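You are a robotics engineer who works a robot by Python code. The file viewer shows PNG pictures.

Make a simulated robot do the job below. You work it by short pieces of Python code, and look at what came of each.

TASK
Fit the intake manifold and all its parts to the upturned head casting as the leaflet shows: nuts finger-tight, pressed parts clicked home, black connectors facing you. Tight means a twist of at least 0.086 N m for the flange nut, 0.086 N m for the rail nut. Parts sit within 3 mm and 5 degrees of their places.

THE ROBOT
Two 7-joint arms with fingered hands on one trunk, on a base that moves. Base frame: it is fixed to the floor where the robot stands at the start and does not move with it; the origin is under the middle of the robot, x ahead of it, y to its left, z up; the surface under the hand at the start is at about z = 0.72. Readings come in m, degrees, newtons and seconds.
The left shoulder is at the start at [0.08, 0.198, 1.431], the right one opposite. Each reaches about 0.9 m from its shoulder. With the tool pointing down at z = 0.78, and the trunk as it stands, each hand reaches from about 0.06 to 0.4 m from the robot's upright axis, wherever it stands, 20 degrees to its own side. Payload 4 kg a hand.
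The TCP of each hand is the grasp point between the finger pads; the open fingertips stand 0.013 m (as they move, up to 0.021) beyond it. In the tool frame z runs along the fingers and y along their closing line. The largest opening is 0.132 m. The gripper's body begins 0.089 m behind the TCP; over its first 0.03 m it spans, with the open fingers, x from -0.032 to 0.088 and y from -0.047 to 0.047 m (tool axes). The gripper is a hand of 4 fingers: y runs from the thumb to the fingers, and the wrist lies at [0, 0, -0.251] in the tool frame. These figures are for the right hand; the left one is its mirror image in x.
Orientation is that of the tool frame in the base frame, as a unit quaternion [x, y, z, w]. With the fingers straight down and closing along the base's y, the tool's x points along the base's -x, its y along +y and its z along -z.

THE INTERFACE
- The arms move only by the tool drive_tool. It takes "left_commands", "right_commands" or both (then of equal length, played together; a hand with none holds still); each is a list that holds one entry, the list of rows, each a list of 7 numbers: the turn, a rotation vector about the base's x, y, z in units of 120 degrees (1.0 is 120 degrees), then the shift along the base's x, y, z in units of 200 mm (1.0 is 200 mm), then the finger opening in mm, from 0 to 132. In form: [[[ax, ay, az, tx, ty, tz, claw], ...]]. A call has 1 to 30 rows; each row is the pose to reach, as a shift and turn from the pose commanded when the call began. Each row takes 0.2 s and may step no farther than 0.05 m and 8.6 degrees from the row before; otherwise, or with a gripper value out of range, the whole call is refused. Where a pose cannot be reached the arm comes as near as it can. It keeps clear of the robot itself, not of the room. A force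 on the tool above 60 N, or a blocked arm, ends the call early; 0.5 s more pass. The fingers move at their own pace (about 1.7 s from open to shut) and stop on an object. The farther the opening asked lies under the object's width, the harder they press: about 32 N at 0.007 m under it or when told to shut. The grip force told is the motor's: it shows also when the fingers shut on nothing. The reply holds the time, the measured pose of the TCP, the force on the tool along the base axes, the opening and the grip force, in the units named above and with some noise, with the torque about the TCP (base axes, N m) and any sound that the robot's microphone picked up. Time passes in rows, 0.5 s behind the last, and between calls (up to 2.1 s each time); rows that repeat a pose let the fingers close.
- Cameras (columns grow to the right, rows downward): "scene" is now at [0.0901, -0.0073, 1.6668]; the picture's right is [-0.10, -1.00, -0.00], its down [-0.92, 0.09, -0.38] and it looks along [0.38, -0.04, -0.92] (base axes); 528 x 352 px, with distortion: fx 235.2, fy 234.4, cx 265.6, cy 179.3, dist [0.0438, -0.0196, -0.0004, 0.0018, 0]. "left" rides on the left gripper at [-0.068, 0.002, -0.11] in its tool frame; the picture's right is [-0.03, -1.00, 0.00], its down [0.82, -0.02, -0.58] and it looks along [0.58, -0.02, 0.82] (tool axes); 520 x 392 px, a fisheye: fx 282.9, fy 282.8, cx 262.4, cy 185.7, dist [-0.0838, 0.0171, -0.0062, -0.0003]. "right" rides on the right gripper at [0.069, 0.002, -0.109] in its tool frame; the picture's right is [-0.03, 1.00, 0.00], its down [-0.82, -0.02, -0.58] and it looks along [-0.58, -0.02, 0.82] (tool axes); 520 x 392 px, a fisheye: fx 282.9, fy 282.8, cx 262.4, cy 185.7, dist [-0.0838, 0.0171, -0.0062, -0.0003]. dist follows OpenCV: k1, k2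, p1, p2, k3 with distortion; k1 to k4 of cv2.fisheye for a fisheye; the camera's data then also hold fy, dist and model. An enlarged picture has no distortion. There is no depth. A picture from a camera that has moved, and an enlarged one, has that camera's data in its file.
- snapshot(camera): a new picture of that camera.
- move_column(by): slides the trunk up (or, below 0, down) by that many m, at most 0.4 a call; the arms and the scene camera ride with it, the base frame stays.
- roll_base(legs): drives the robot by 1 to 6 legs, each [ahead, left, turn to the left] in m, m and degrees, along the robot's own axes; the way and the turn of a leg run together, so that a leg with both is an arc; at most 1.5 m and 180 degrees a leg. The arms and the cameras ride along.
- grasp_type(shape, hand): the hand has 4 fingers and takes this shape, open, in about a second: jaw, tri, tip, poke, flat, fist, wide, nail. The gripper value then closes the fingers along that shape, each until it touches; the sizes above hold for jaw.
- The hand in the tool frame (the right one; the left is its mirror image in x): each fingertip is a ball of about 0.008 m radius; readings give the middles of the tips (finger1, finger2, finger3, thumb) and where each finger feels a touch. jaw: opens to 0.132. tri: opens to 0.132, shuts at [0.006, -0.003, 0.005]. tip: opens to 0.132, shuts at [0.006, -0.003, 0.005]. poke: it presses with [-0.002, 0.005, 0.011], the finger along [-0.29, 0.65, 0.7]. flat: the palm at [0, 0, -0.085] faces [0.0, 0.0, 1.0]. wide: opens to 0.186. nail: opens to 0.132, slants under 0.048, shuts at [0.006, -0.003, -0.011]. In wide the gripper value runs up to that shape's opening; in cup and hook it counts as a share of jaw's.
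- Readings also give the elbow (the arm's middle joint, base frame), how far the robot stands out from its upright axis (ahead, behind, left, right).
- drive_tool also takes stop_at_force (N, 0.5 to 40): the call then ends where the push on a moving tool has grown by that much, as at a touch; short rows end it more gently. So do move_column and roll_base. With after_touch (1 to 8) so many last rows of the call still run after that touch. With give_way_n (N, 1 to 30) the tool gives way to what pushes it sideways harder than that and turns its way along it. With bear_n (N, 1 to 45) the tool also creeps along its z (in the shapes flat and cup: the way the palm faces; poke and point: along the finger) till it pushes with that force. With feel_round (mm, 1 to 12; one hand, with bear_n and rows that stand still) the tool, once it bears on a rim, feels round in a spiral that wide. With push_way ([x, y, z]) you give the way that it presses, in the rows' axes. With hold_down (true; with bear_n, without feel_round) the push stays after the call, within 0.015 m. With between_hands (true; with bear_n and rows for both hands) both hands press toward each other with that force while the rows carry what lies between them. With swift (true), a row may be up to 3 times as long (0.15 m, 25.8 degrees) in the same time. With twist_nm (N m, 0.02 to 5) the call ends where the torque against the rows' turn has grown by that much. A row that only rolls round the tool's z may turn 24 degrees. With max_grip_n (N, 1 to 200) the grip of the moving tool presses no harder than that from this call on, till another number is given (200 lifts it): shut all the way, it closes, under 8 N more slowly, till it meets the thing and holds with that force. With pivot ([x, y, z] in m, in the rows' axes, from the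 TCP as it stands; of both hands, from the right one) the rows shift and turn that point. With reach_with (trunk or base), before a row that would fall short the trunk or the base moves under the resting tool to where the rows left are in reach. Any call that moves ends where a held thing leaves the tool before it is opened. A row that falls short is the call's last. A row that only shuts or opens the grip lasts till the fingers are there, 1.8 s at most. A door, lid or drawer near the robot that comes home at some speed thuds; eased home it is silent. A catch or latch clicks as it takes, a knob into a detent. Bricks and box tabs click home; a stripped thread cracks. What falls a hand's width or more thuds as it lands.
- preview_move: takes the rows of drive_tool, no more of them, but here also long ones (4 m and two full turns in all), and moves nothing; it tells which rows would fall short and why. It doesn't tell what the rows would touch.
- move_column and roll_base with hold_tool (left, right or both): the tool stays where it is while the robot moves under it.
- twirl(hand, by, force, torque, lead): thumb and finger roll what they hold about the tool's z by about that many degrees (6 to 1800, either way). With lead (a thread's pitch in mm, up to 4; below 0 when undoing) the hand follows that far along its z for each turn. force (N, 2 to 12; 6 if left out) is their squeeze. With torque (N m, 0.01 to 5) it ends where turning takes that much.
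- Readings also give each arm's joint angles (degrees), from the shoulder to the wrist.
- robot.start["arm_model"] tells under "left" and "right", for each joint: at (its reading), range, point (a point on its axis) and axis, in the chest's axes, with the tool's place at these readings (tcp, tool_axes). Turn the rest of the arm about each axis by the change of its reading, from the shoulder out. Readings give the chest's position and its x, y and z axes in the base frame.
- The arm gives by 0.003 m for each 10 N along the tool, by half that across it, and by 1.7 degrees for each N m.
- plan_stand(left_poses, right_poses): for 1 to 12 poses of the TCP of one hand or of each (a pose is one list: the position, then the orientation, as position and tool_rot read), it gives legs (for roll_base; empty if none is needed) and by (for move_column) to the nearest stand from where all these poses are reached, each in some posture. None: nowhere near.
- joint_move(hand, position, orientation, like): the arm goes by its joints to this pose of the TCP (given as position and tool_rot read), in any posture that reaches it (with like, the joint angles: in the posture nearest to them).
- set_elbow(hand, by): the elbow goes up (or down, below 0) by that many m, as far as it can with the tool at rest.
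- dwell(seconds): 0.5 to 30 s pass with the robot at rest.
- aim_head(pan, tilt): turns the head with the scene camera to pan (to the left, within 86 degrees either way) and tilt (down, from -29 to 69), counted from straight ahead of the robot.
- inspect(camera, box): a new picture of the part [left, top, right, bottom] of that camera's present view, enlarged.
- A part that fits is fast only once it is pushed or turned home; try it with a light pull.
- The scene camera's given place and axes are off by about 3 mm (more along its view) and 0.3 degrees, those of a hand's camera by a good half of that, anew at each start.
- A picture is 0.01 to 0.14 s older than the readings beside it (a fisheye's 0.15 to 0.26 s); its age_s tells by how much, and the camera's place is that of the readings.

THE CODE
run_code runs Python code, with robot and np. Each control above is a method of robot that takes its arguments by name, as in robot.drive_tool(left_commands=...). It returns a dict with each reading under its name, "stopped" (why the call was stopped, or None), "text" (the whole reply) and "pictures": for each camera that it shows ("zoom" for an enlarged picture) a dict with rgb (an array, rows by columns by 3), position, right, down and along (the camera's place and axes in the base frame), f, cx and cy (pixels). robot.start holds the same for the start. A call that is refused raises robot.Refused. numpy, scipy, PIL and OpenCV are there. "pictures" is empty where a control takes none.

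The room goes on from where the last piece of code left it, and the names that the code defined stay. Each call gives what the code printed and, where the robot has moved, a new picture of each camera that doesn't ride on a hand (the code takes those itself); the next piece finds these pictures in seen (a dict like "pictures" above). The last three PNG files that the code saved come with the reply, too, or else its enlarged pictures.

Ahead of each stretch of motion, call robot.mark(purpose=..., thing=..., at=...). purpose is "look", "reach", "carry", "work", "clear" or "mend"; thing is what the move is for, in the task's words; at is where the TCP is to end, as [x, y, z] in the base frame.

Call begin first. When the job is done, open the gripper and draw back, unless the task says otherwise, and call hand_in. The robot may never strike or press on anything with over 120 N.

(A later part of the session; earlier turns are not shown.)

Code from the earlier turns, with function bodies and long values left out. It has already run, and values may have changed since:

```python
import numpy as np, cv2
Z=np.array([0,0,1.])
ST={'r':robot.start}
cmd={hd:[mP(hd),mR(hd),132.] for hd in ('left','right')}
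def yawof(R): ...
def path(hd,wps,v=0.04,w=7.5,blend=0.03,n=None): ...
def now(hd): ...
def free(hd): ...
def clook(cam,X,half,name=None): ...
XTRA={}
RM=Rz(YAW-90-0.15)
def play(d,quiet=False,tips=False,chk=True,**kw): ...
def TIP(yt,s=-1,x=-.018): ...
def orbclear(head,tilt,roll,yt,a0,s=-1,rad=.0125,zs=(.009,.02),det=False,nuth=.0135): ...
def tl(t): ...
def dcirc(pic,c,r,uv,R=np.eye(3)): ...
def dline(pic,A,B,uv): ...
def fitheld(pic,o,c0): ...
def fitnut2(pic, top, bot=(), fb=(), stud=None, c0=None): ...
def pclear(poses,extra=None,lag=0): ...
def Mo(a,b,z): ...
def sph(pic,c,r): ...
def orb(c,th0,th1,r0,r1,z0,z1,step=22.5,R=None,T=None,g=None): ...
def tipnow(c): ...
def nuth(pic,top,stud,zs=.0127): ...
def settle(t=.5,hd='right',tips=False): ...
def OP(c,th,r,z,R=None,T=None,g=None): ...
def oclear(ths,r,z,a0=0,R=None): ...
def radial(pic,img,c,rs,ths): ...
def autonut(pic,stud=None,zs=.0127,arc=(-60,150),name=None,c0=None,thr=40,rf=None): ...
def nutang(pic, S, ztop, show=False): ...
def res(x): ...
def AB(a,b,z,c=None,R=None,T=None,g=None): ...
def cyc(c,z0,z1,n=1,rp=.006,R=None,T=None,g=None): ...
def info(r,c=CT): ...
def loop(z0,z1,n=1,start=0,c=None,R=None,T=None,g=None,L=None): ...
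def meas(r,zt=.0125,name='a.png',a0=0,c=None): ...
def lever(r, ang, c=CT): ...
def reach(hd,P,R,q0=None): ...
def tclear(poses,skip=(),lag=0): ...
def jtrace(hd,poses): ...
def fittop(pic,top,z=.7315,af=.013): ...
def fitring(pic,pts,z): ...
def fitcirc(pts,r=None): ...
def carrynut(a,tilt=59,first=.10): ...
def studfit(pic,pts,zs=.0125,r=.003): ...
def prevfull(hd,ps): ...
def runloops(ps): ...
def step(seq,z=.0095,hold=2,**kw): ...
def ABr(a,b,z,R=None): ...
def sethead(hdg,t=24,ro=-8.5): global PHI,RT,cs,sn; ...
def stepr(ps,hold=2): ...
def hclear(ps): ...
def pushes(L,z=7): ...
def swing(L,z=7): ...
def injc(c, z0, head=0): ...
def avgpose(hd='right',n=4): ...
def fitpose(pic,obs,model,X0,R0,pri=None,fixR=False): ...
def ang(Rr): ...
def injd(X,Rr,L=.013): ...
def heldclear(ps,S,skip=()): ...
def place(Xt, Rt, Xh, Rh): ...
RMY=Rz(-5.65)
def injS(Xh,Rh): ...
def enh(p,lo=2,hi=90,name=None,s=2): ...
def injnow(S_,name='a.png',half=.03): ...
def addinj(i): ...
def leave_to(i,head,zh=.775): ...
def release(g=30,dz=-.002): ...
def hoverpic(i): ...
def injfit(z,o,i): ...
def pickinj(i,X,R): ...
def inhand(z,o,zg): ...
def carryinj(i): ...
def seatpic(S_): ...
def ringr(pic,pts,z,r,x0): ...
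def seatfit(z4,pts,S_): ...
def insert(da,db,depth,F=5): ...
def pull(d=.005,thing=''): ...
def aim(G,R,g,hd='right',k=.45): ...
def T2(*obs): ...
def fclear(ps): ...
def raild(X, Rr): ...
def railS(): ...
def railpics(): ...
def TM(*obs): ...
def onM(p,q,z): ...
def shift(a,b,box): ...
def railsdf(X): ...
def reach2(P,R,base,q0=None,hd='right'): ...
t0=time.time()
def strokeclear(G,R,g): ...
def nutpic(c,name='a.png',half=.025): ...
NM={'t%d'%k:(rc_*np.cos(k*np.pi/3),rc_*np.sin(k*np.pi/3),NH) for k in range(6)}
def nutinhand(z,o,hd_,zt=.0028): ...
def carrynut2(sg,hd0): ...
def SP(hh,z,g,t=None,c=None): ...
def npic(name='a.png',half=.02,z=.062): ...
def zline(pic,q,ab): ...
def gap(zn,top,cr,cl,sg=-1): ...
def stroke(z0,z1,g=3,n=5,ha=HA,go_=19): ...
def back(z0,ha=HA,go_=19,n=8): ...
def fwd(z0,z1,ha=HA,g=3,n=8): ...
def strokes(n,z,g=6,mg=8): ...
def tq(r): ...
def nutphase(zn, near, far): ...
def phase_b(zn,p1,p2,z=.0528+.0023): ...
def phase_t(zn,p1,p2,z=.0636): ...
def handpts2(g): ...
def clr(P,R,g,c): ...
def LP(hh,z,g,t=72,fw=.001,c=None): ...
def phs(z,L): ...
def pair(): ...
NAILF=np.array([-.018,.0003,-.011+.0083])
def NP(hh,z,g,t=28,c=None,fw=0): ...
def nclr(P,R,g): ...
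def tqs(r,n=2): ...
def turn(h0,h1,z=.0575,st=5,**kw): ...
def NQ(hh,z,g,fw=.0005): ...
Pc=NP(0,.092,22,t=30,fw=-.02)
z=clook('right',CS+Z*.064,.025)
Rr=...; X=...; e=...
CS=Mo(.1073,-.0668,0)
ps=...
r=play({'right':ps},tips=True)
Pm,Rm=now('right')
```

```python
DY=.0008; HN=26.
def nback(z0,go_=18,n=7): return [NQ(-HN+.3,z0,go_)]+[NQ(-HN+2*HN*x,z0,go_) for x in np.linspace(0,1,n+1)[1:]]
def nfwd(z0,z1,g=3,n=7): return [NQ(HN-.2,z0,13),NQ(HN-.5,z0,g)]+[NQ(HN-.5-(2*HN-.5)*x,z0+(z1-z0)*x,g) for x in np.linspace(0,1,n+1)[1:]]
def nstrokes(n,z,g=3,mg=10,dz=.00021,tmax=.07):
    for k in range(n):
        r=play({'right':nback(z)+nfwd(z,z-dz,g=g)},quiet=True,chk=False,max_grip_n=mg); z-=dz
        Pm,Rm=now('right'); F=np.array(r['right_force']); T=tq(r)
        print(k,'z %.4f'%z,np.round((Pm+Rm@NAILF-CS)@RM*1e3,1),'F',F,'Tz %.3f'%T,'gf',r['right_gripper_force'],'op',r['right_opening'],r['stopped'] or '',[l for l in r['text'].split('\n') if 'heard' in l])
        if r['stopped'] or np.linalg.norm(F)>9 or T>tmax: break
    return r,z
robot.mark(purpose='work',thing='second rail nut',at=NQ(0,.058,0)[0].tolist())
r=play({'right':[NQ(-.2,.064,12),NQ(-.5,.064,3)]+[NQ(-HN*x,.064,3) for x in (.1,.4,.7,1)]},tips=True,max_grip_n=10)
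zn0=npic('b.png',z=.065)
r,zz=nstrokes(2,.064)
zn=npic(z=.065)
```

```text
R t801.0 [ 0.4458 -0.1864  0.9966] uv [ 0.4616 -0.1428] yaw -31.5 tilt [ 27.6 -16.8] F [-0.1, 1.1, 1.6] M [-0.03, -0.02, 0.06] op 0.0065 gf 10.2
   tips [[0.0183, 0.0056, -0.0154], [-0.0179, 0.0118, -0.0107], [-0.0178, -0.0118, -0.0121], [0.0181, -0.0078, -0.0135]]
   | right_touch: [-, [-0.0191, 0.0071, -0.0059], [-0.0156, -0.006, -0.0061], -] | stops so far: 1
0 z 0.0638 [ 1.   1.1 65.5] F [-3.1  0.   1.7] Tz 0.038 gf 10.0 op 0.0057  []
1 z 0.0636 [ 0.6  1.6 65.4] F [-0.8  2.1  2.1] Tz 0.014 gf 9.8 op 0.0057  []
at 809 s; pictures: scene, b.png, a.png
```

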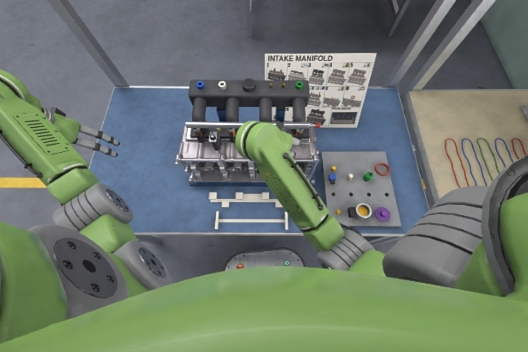

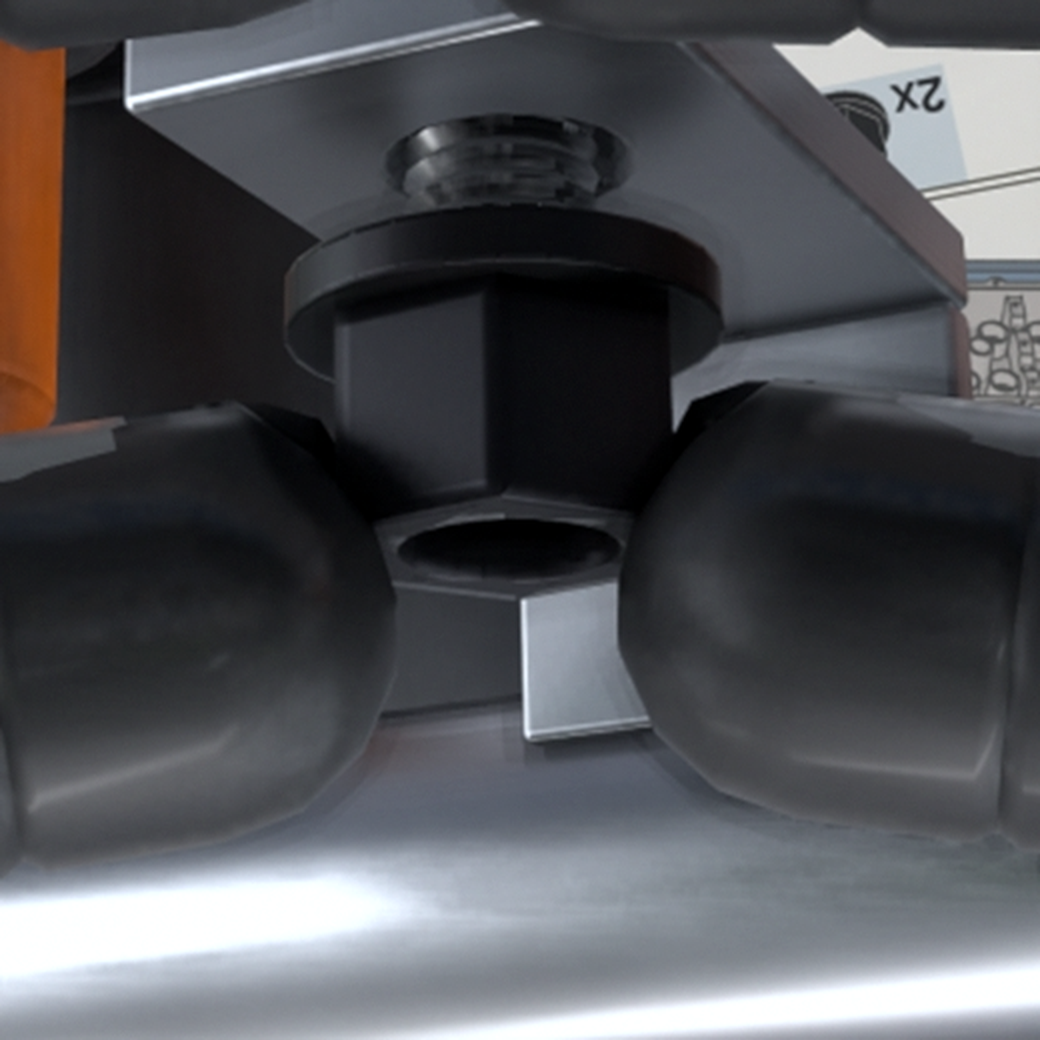

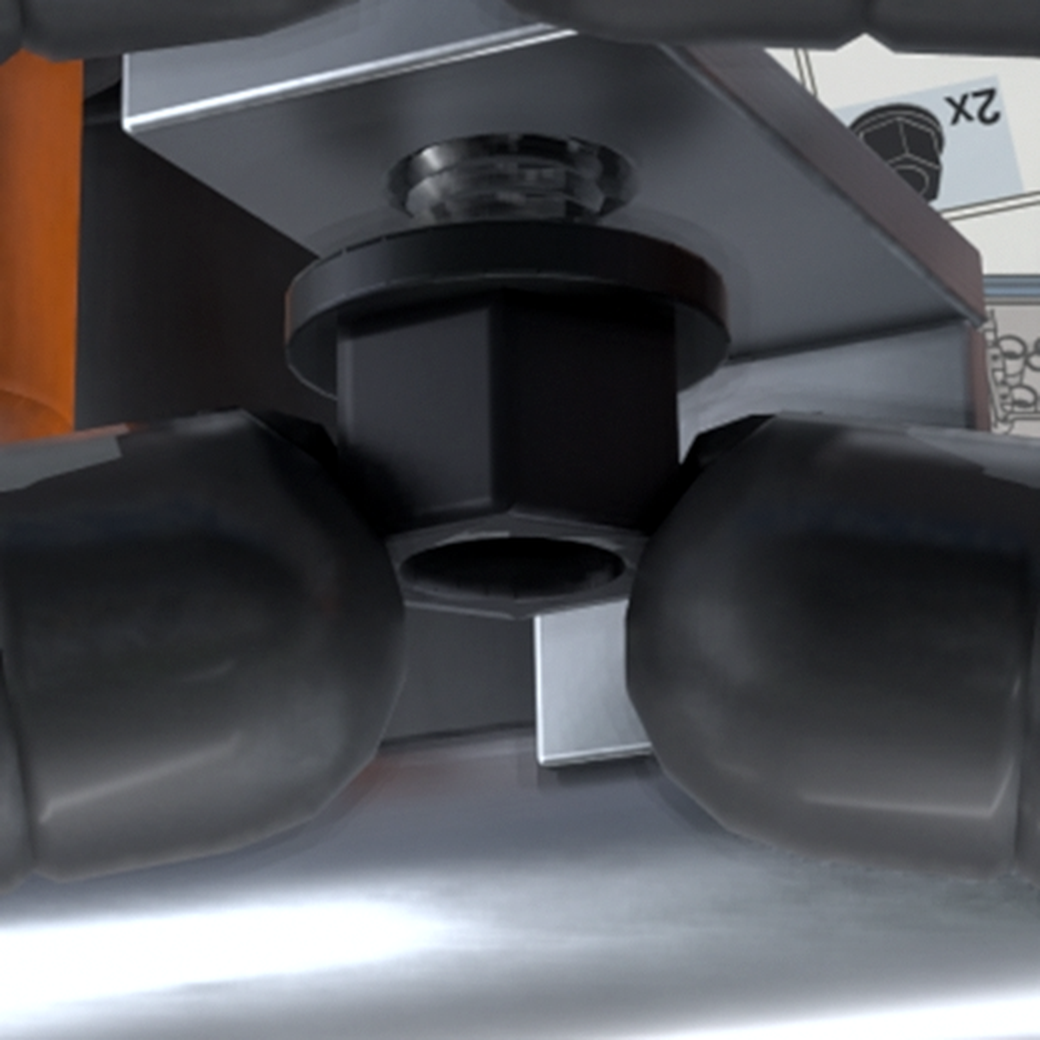

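```python
r,zz=nstrokes(4,zz,dz=.00012)
zn=npic(z=.065)
```

```text
0 z 0.0635 [-0.4  2.4 64.1] F [-4.4 -1.4 -1.5] Tz -0.017 gf 10.2 op 0.0071  []
1 z 0.0633 [ 1.1  1.6 66.2] F [-2.6 -1.8  1.3] Tz -0.028 gf 10.0 op 0.0068  []
2 z 0.0632 [ 0.3  0.5 63.4] F [-2.3 -1.   0.7] Tz 0.056 gf 10.0 op 0.0067  []
3 z 0.0631 [ 0.2  1.  65.6] F [-4.   1.5  1.9] Tz 0.010 gf 9.8 op 0.0057  []
at 825 s; pictures: scene, a.png
```

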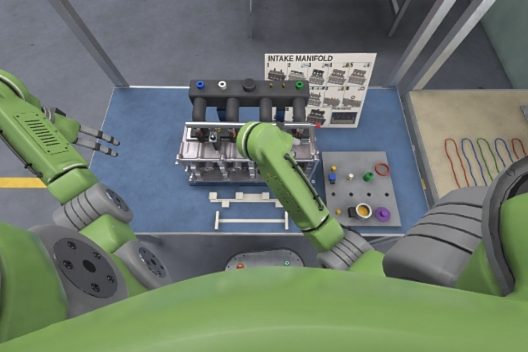

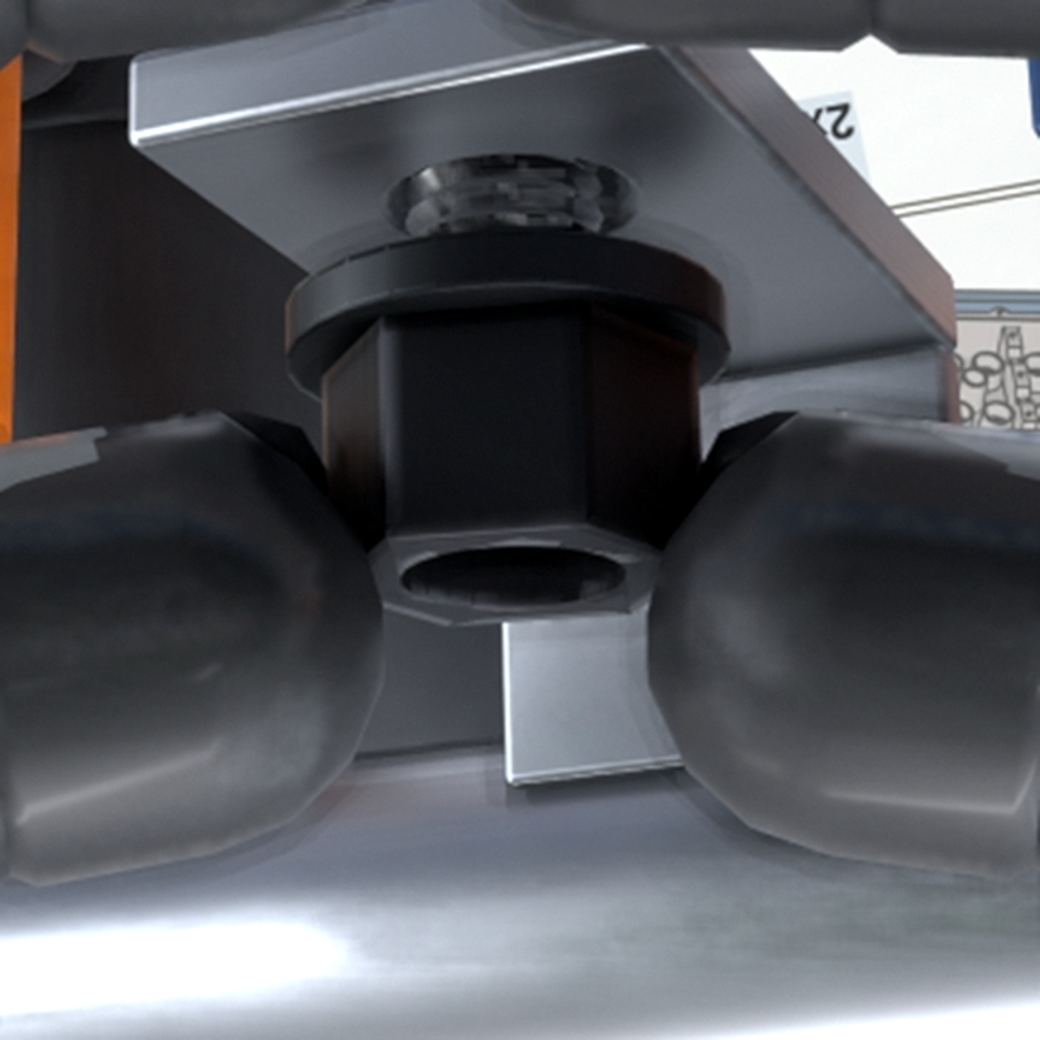

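```python
r=play({'right':nback(zz,19)+[NQ(HN,zz,19)]},tips=True); za=npic('a.png',z=.065)
r=play({'right':nfwd(zz,zz-.0002)},tips=True,max_grip_n=10); zz-=.0002; zb=npic('b.png',z=.065)
```

```text
R t827.2 [ 0.4446 -0.1973  0.9957] uv [ 0.4615 -0.1538] yaw 20.8 tilt [29.9 11.7] F [-1.3, 0.7, 0.4] M [0.03, 0.02, 0.01] op 0.0189 gf 0.0
   tips [[0.0174, 0.0171, -0.0107], [-0.019, 0.0182, -0.0107], [-0.0183, -0.018, -0.0114], [0.0178, -0.0169, -0.0108]]
   | stops so far: 1
R t829.3 [ 0.4473 -0.1859  0.9951] uv [ 0.4631 -0.1422] yaw -31.6 tilt [ 27.7 -16.6] F [-3.4, 0.2, -1.4] M [0.02, -0.01, -0.02] op 0.0054 gf 10.3
   tips [[0.0175, 0.0057, -0.0136], [-0.0186, 0.0137, -0.0111], [-0.0184, -0.0106, -0.0102], [0.018, -0.008, -0.0135]]
   | right_touch: [-, [-0.0181, 0.0071, -0.0063], [-0.0147, -0.0062, -0.0061], -] | stops so far: 1
at 829 s; pictures: scene, a.png, b.png
```

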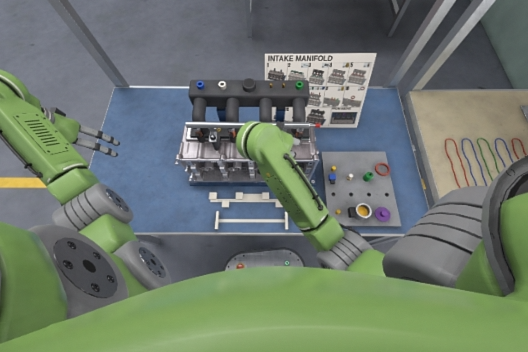

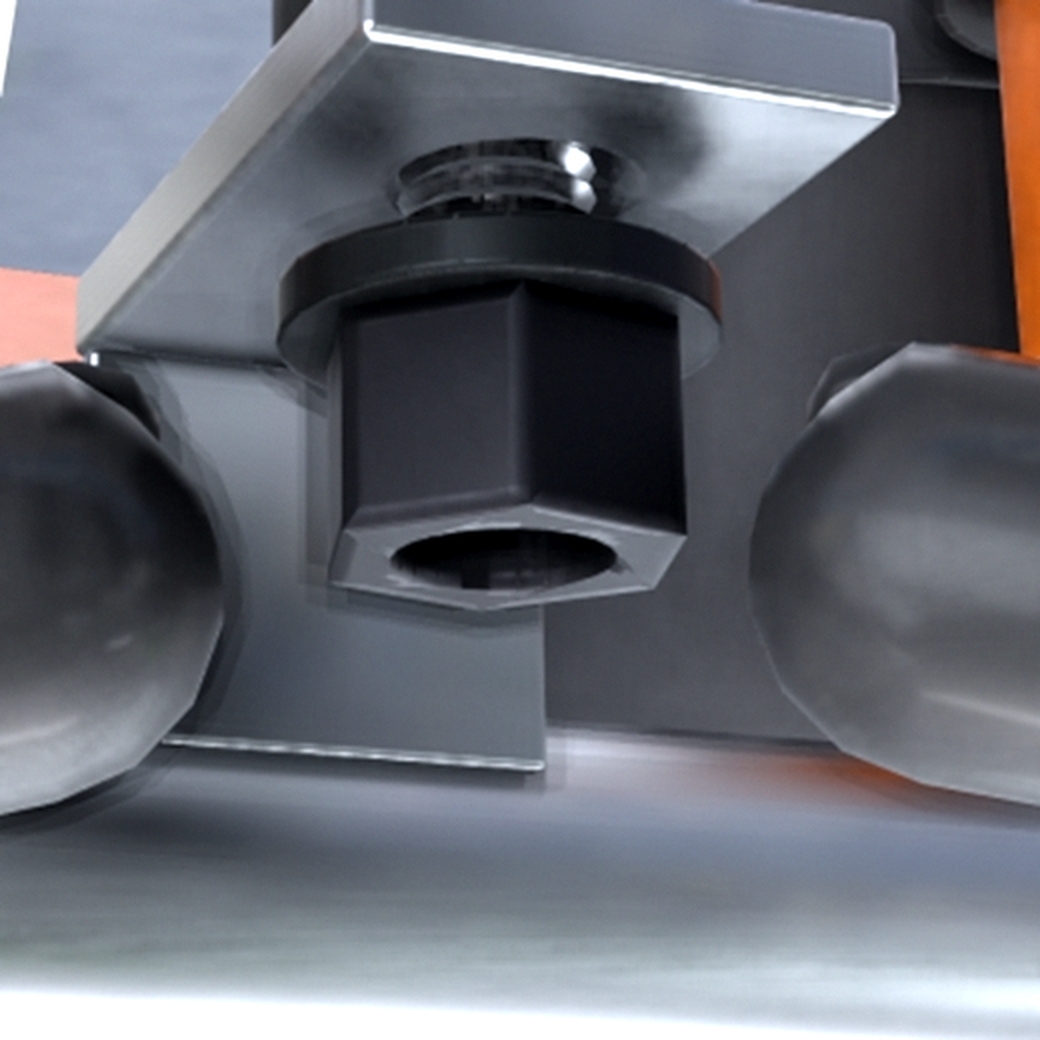

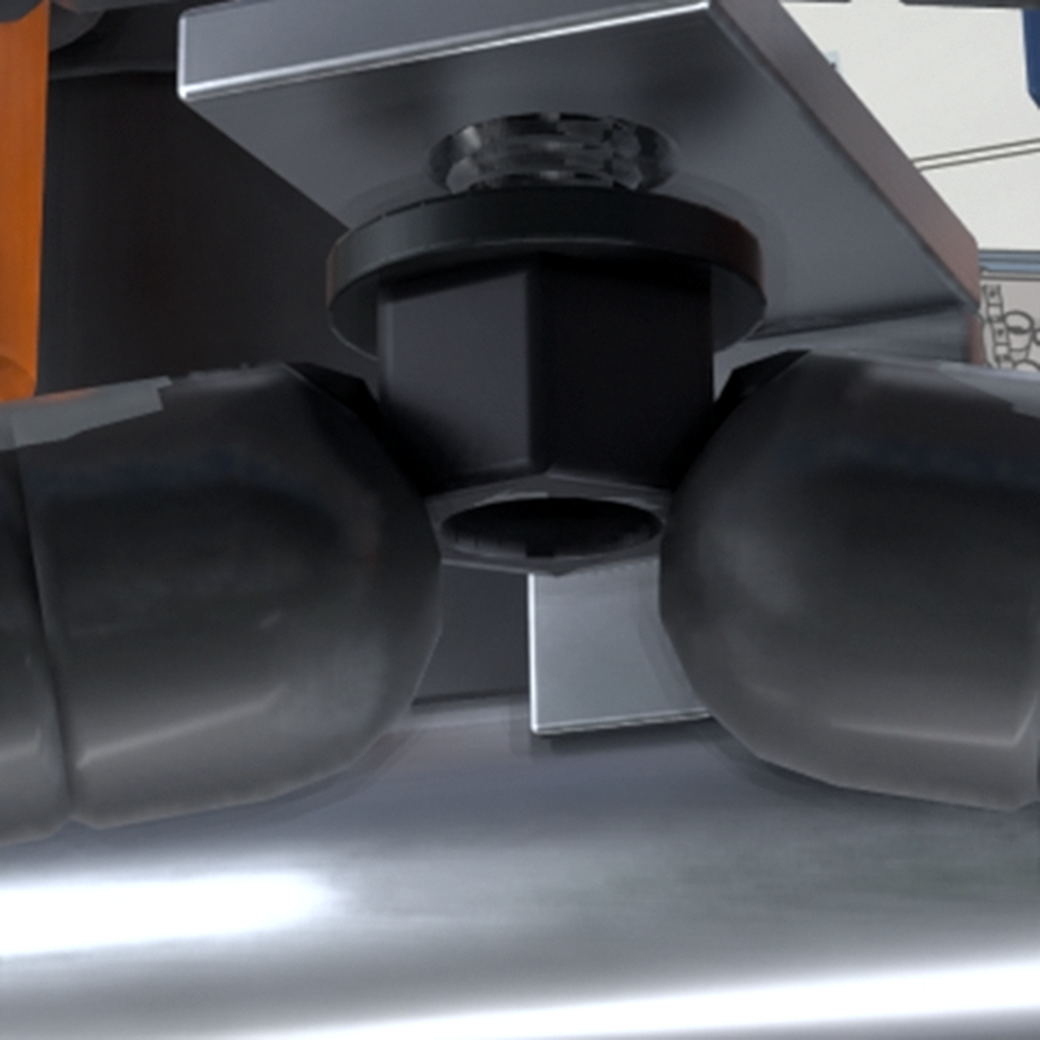

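```python
def nback(z0,go_=19,n=7): return [NQ(-HN+.3,z0,go_)]+[NQ(-HN+2*HN*x,z0,go_) for x in np.linspace(0,1,n+1)[1:]]+[NQ(HN+.3,z0,go_)]
r,zz=nstrokes(5,zz)
zn=npic(z=.064)
```

```text
0 z 0.0627 [ 0.4  1.4 63.9] F [-3.7 -1.5  1.6] Tz 0.029 gf 9.6 op 0.0071  []
1 z 0.0625 [ 0.2  0.6 64.2] F [-1.9  0.7  4.3] Tz 0.035 gf 9.6 op 0.0054  []
2 z 0.0623 [ 0.7  2.3 64.9] F [-2.8 -1.  -1.1] Tz -0.004 gf 10.1 op 0.0072  []
3 z 0.0621 [-0.4  0.8 62.7] F [-0.4  0.5  2.7] Tz -0.002 gf 10.1 op 0.0059  []
4 z 0.0619 [-0.7  1.4 63.3] F [-2.3 -0.6  1.5] Tz 0.033 gf 9.8 op 0.0072  []
at 850 s; pictures: scene, a.png
```

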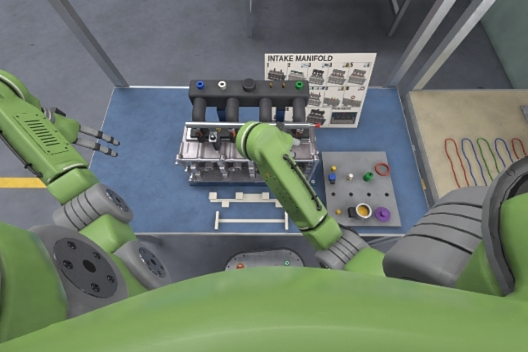

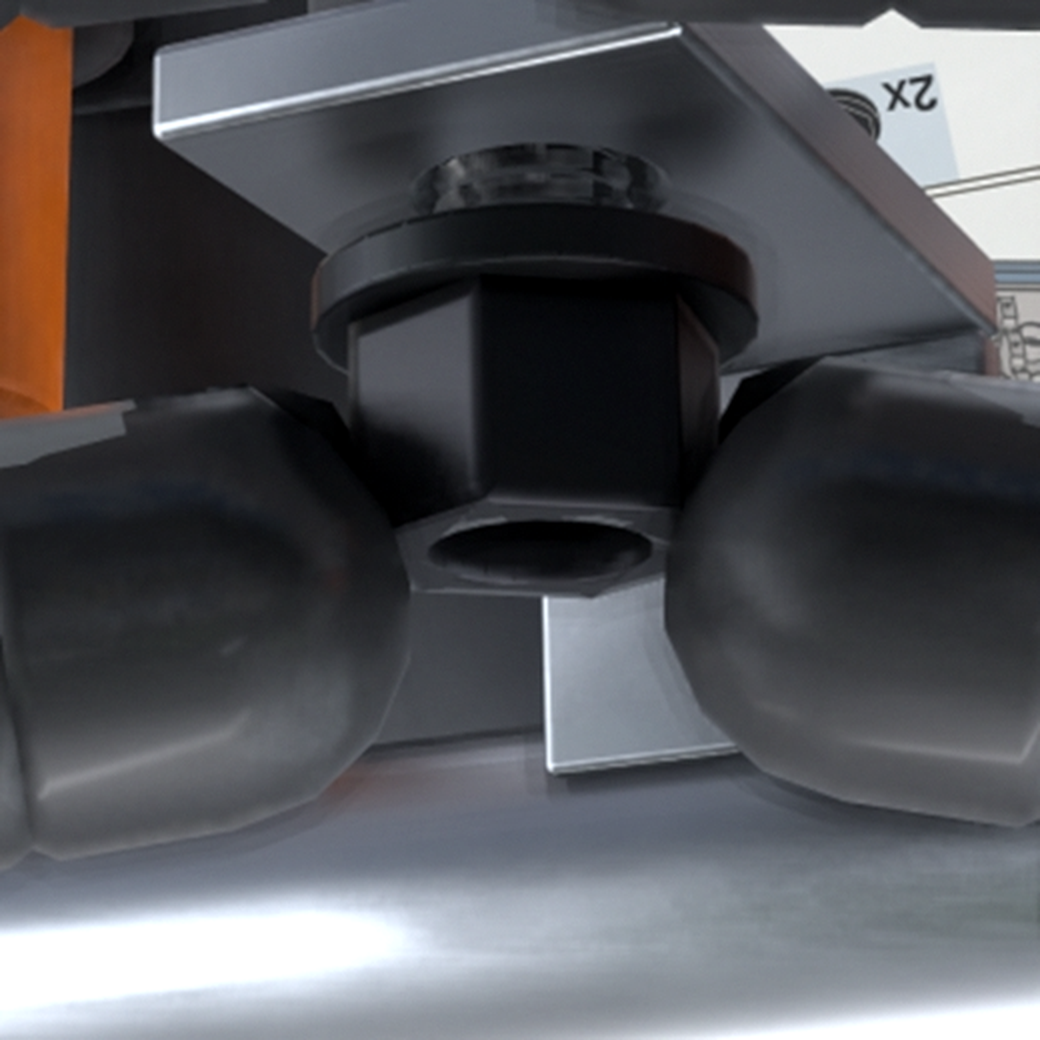

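```python
def nback(z0,go_=19,n=7): return [NQ(-HN+.3,z0,go_)]+[NQ(-HN+2*HN*x,z0,go_) for x in np.linspace(0,1,n+1)[1:]]
def nfwd(z0,z1,g=3,n=7): return [NQ(HN,z0,g)]+[NQ(HN-2*HN*x,z0+(z1-z0)*x,g) for x in np.linspace(0,1,n+1)[1:]]
HN=27.; zz=.0622
t0=ST['r']['time']
r,zz=nstrokes(1,zz,mg=12); print(r['time']-t0); zn=npic('b.png',z=.064)
r,zz=nstrokes(1,zz,mg=12); zn=npic(z=.064)
```

```text
Traceback (most recent call last):
  File "code324", line 4, in <module>
    t0=ST['r']['time']
       ~~~~~~~^^^^^^^^
KeyError: 'time'
at 850 s; pictures: none, as the robot has not moved
```

```python
print([k for k in ST['r'] if 'right' not in k and 'left' not in k])
r,zz=nstrokes(1,zz,mg=12); print(r['text'][:60]); zn=npic('b.png',z=.064)
r,zz=nstrokes(1,zz,mg=12); print(r['text'][:60]); zn=npic(z=.064)
```

```text
['stopped', 'text', 'clock', 'robot x, y, heading', 'stands out', 'chest position', 'chest axes', 'head pan, tilt', 'stops so far', 'pictures']
0 z 0.0620 [ 0.4  1.8 64.2] F [-4.1 -1.3  1. ] Tz 0.009 gf 11.9 op 0.0057  []
clock: 855.3
left_position: [0.4746, 0.3877, 1.0006]
left_to
0 z 0.0618 [ 0.1  1.  62.8] F [-4.5 -1.3  0.9] Tz 0.024 gf 11.7 op 0.0068  []
clock: 861.9
left_position: [0.4748, 0.3878, 1.0005]
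left_to
at 862 s; pictures: scene, b.png, a.png
```

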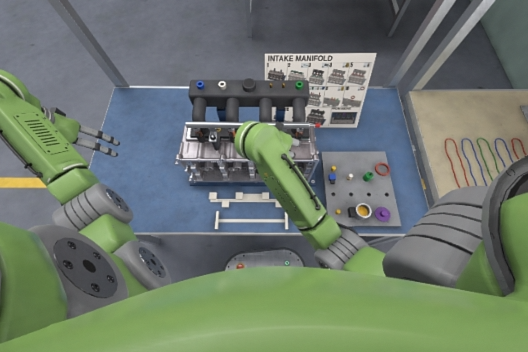

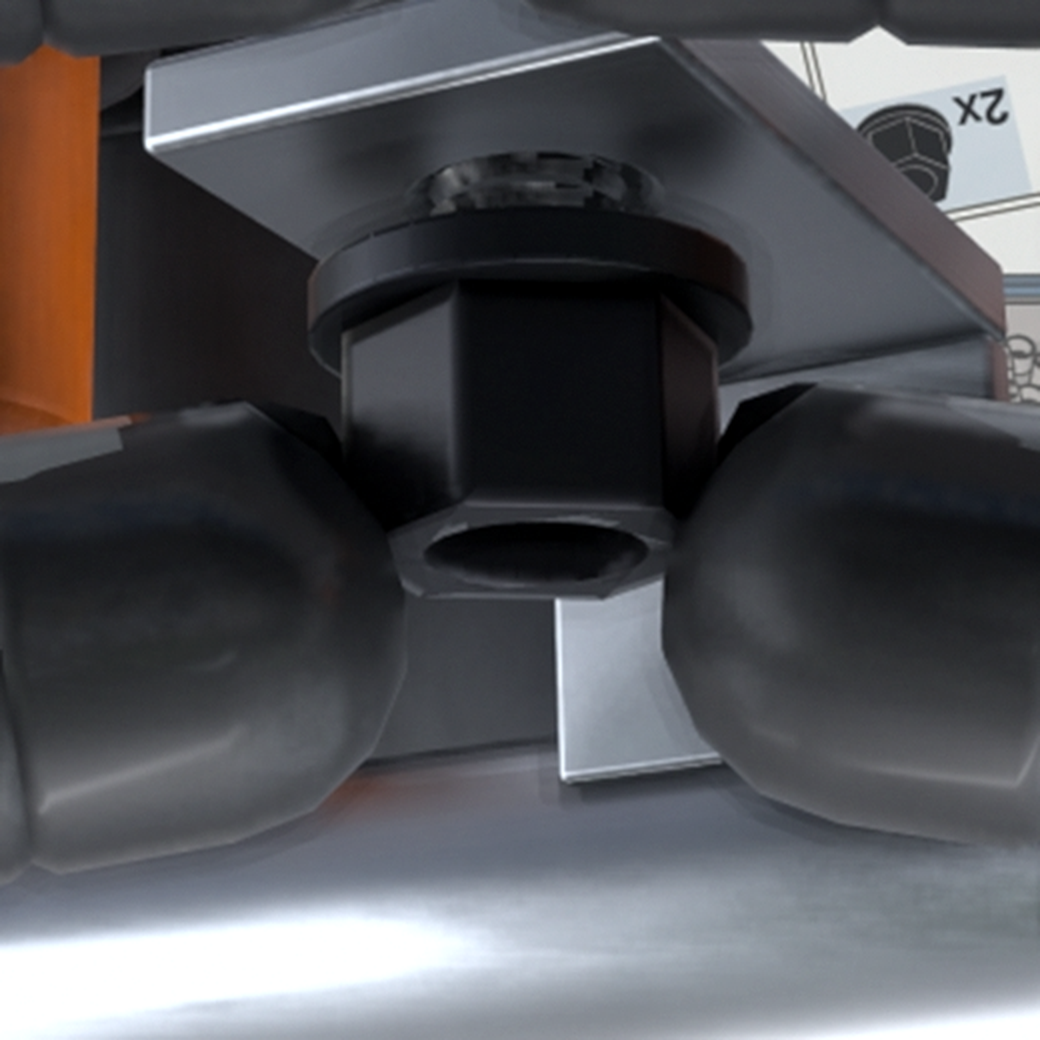

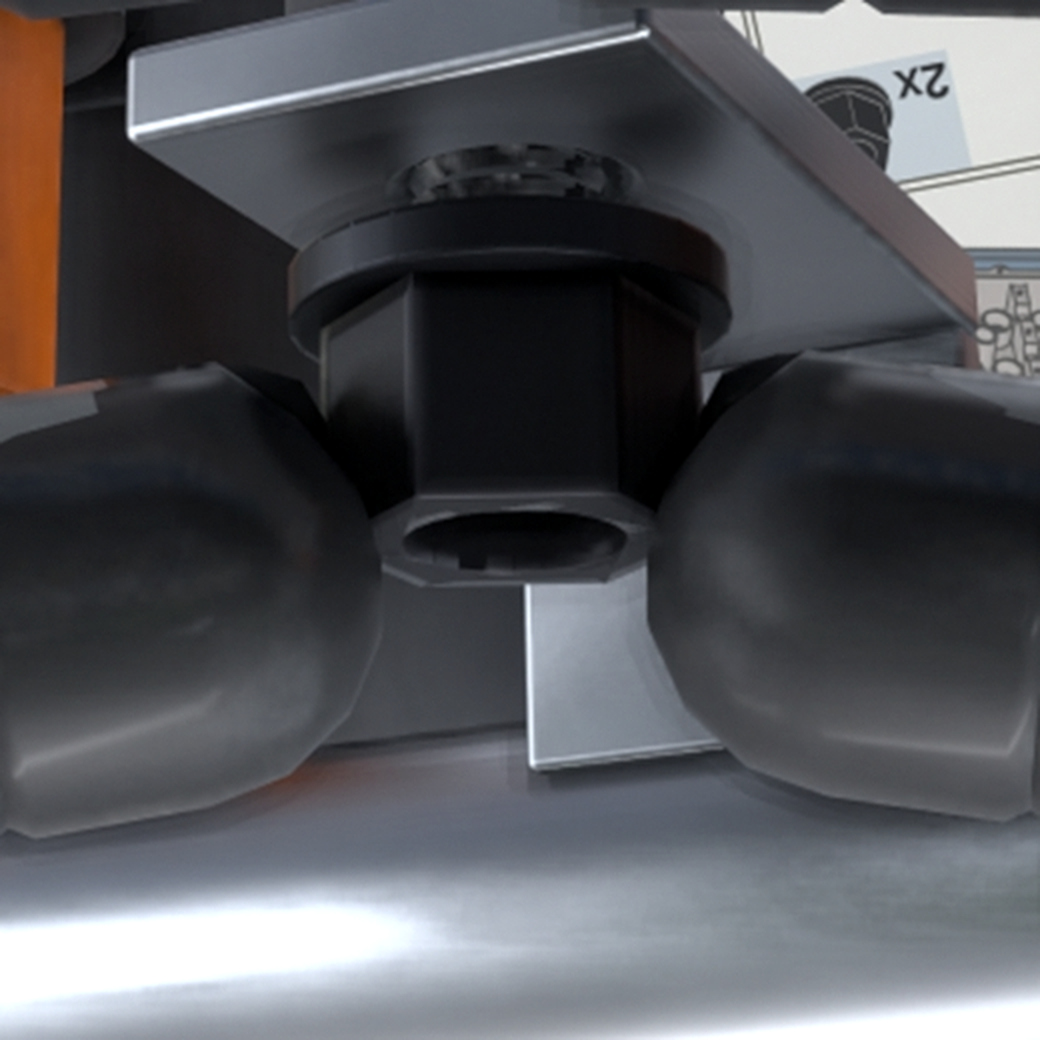

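```python
def nfwd(z0,z1,g=3,n=7): return [NQ(HN-.3*k,z0,g) for k in (1,2,3,4)]+[NQ(HN-1.2-(2*HN-1.2)*x,z0+(z1-z0)*x,g) for x in np.linspace(0,1,n+1)[1:]]
r,zz=nstrokes(4,zz,g=2,mg=12,dz=.00019); zn=npic('b.png',z=.063)
```

```text
0 z 0.0616 [ 1.1  3.  62.6] F [-1.1 -3.5  2.8] Tz 0.066 gf 12.0 op 0.002  []
1 z 0.0614 [ 1.3  2.5 61.7] F [-2.7 -1.   0.3] Tz 0.004 gf 11.9 op 0.0028  []
2 z 0.0612 [-0.2  2.3 62. ] F [-1.3 -2.2  1.8] Tz -0.001 gf 11.6 op 0.0036  []
3 z 0.0610 [ 0.8  2.1 63.1] F [-3.3 -2.1  2. ] Tz -0.021 gf 11.7 op 0.0027  []
at 879 s; pictures: scene, b.png
```

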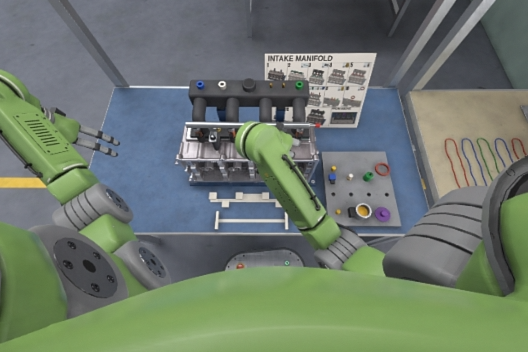

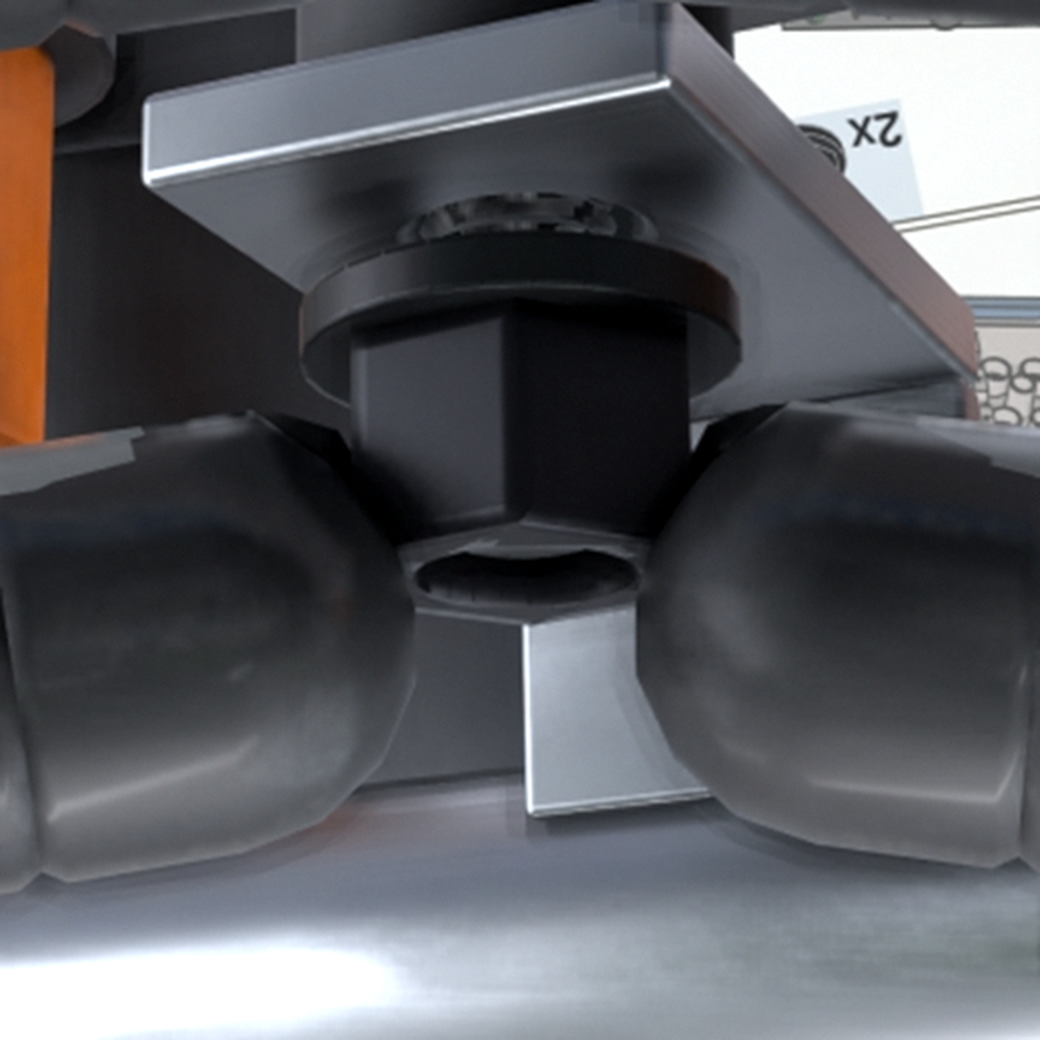

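```python
def nfwd(z0,z1,g=3,n=7): return [NQ(HN,z0,g)]+[NQ(HN-2*HN*x,z0+(z1-z0)*x,g) for x in np.linspace(0,1,n+1)[1:]]
CS=Mo(.1073,-.0674,0)
zz=.0614
r,zz=nstrokes(8,zz,g=3,mg=12,dz=.0002,tmax=.09); zn=npic('b.png',z=.062)
```

```text
0 z 0.0612 [ 0.5  1.6 62.6] F [-1.5 -2.   2.1] Tz 0.049 gf 12.5 op 0.0058  []
1 z 0.0610 [-0.9  1.5 62.3] F [ 0.3 -0.9  2.4] Tz -0.013 gf 12.2 op 0.006  []
2 z 0.0608 [ 0.4  0.4 62.2] F [-3.4 -1.3  1.1] Tz 0.017 gf 12.5 op 0.0065  []
3 z 0.0606 [ 0.   0.7 61.9] F [-3.5  0.   0.7] Tz 0.024 gf 12.0 op 0.0065  []
4 z 0.0604 [ 0.1  0.8 61.7] F [-2.6  0.2  3.2] Tz 0.016 gf 12.6 op 0.0063  []
5 z 0.0602 [ 0.6  2.9 61.1] F [-4.  -0.6 -0.5] Tz 0.010 gf 11.5 op 0.0064  []
6 z 0.0600 [ 0.7  3.1 61.1] F [-1.1 -1.3  2.1] Tz -0.003 gf 12.2 op 0.0067  []
7 z 0.0598 [-0.3  1.7 61.7] F [-1.5 -1.1  0. ] Tz -0.029 gf 12.1 op 0.0067  []
at 921 s; pictures: scene, b.png
```

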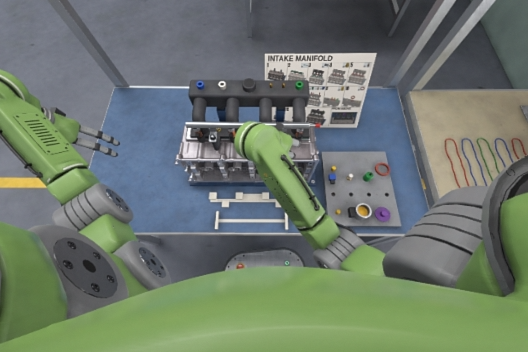

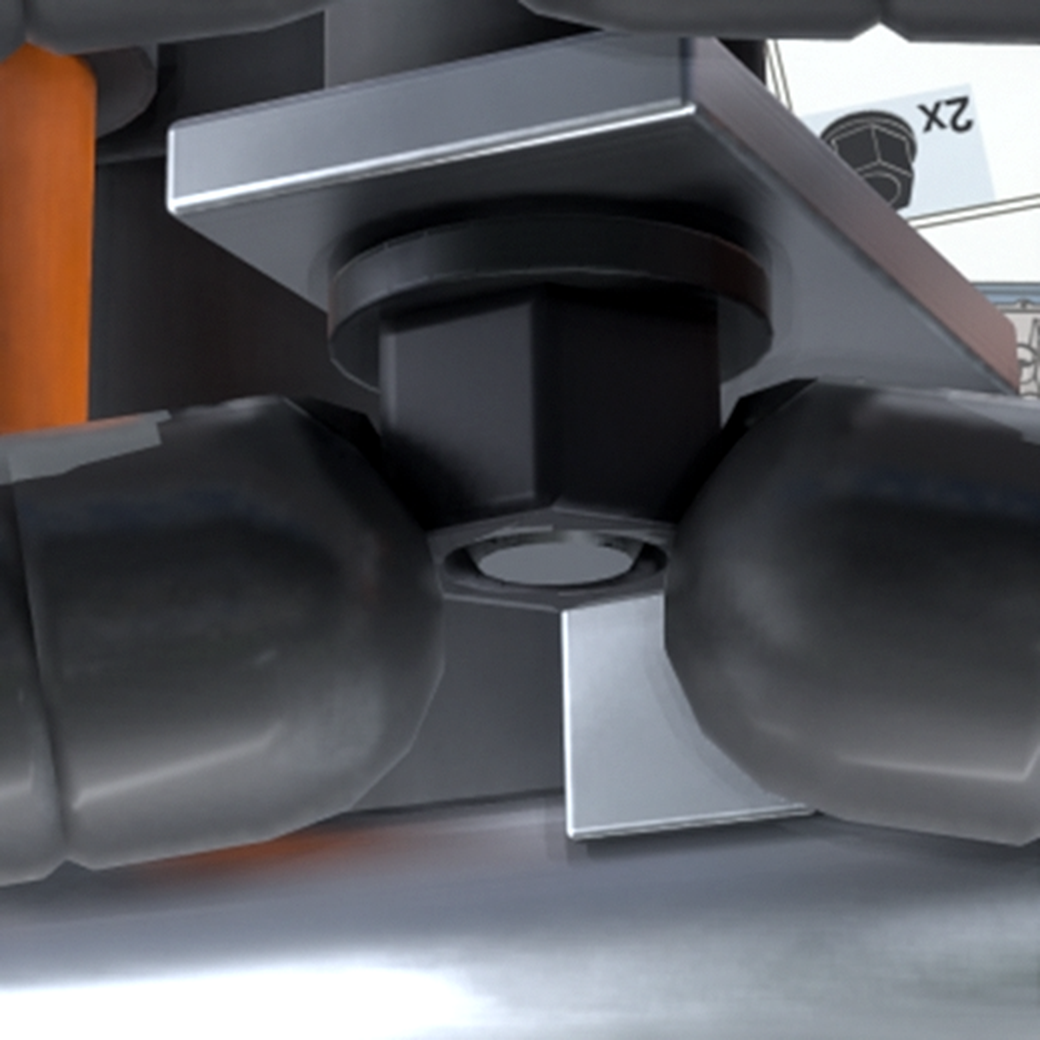

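```python
r,zz=nstrokes(4,zz-.0002,g=3,mg=12,dz=.00022,tmax=.085); zn=npic('b.png',z=.062)
```

```text
0 z 0.0594 [ 1.1  1.4 60.6] F [-4.2 -0.4  1.1] Tz 0.008 gf 12.1 op 0.0065  []
1 z 0.0592 [ 0.3  0.2 59.8] F [-0.4 -2.   1.2] Tz 0.005 gf 11.4 op 0.0068  []
2 z 0.0589 [-1.1 -0.  60.1] F [-2.5 -1.   1.6] Tz 0.001 gf 12.5 op 0.006  []
3 z 0.0587 [-0.3  0.  59.8] F [-1.4  0.4  0.6] Tz 0.006 gf 11.9 op 0.0057  []
at 943 s; pictures: scene, b.png
```

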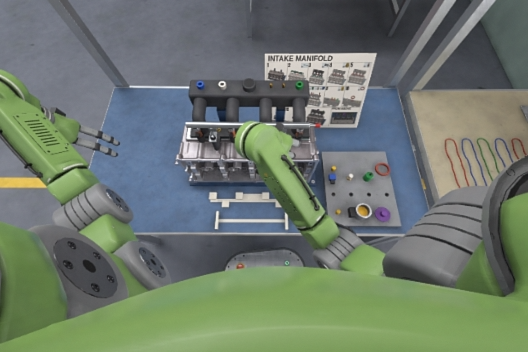

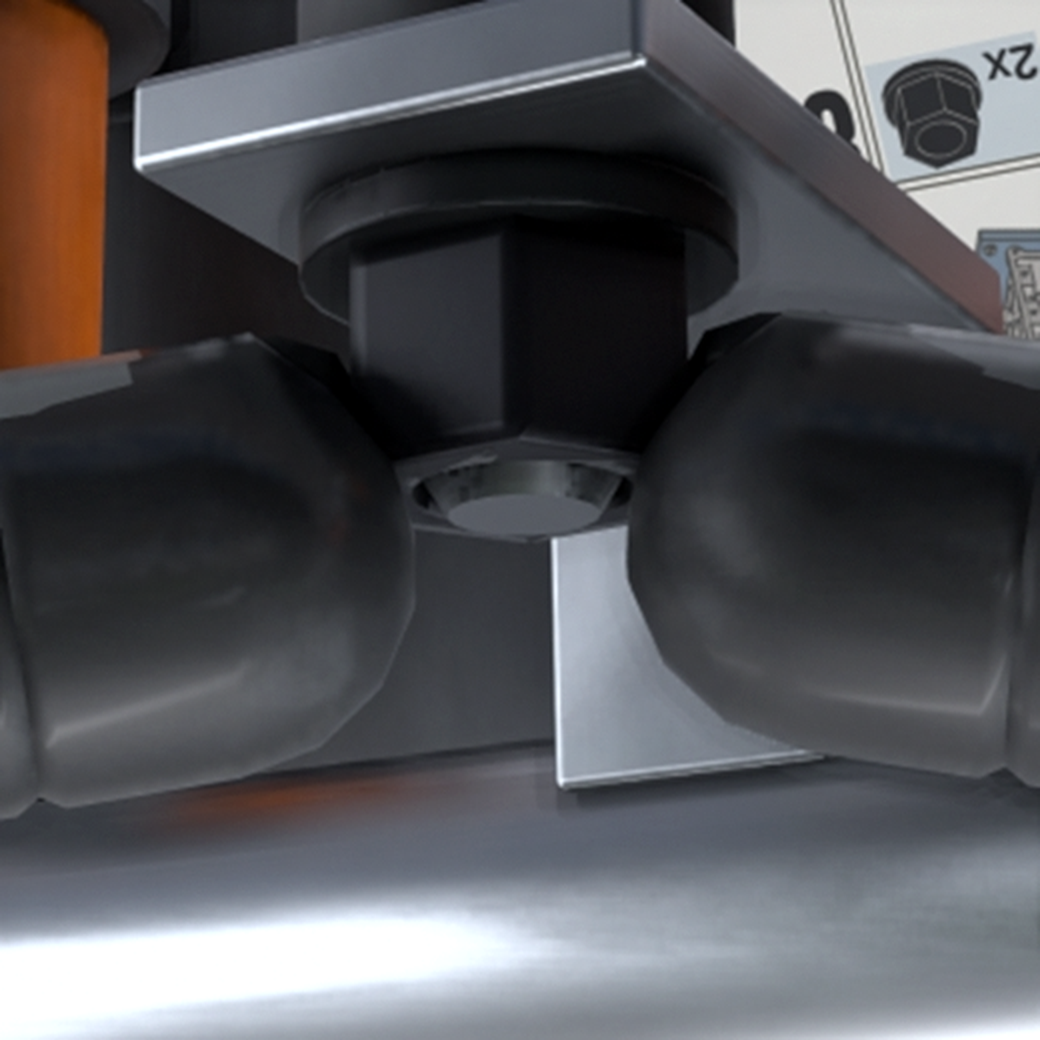

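```python
r,zz=nstrokes(1,.0583,g=1,mg=20,dz=.0002,tmax=.085); tqs(r,1); zn=npic('b.png',z=.062)
```

```text
0 z 0.0581 [ 0.6  1.8 58.6] F [-3.4 -1.6 -2.8] Tz 0.046 gf 20.0 op 0.0027  []
torque [0.046 0.045] mean 0.046 F [-3.7, -1.27, -1.92] at [ 0.7  1.8 58.6] head -27.1 [None, [-0.0201, 0.0067, -0.0055], [-0.0158, -0.0061, -0.0063], None]
at 948 s; pictures: scene, b.png
```

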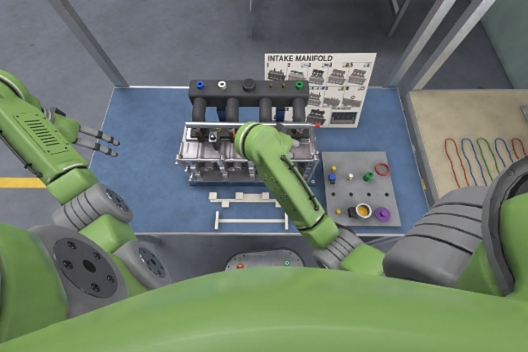

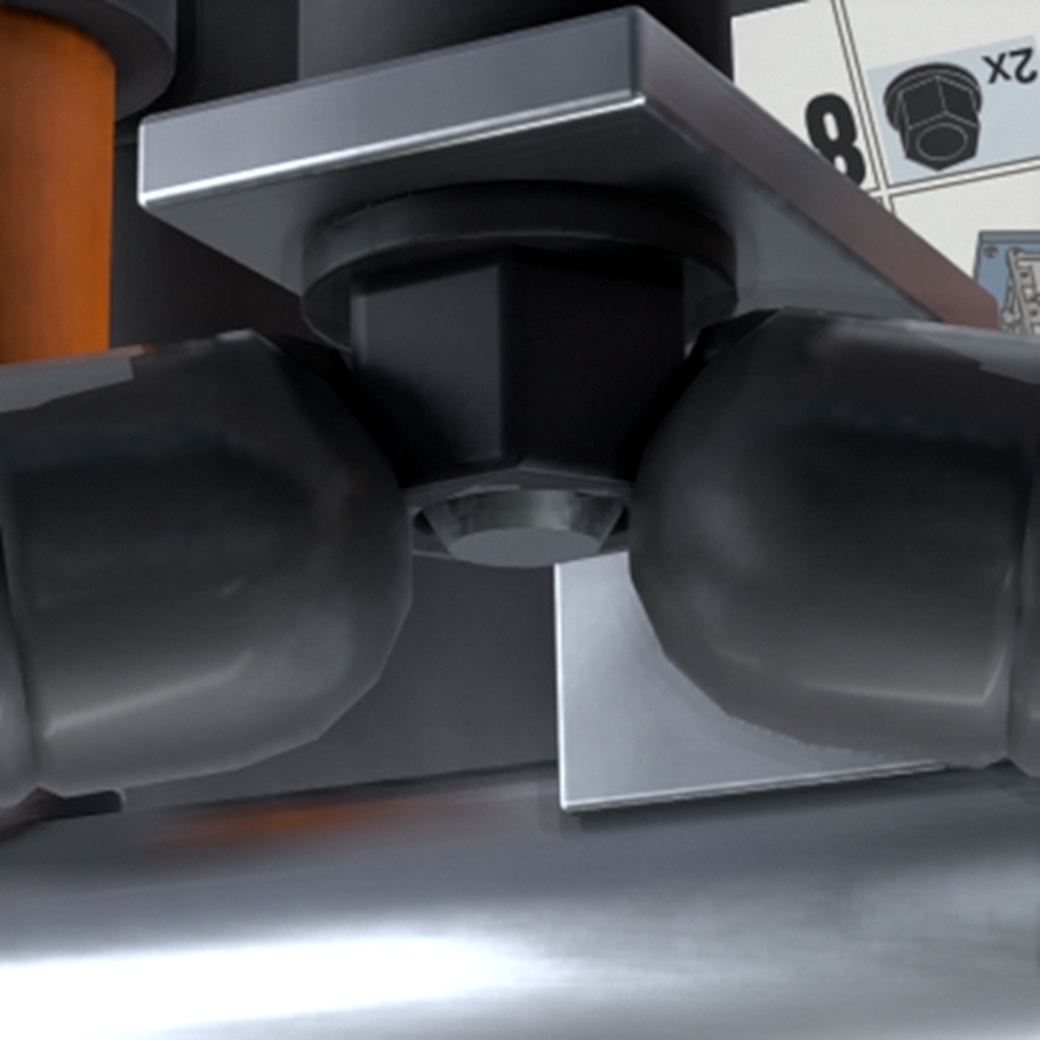

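```python
r=play({'right':nback(.0581)+[NQ(27,.0581,0)]+[NQ(hh,.0579,0) for hh in (22,16,11,6,6)]},quiet=True,max_grip_n=22)
tqs(r,2); zn=npic('b.png',z=.062)
```

```text
torque [0.082 0.079 0.063] mean 0.075 F [-0.75, -1.93, 1.88] at [ 0.3  1.2 59.3] head 6.3 [None, [-0.0218, 0.0072, -0.0035], [-0.016, -0.0064, -0.006], None]
at 954 s; pictures: scene, b.png
```

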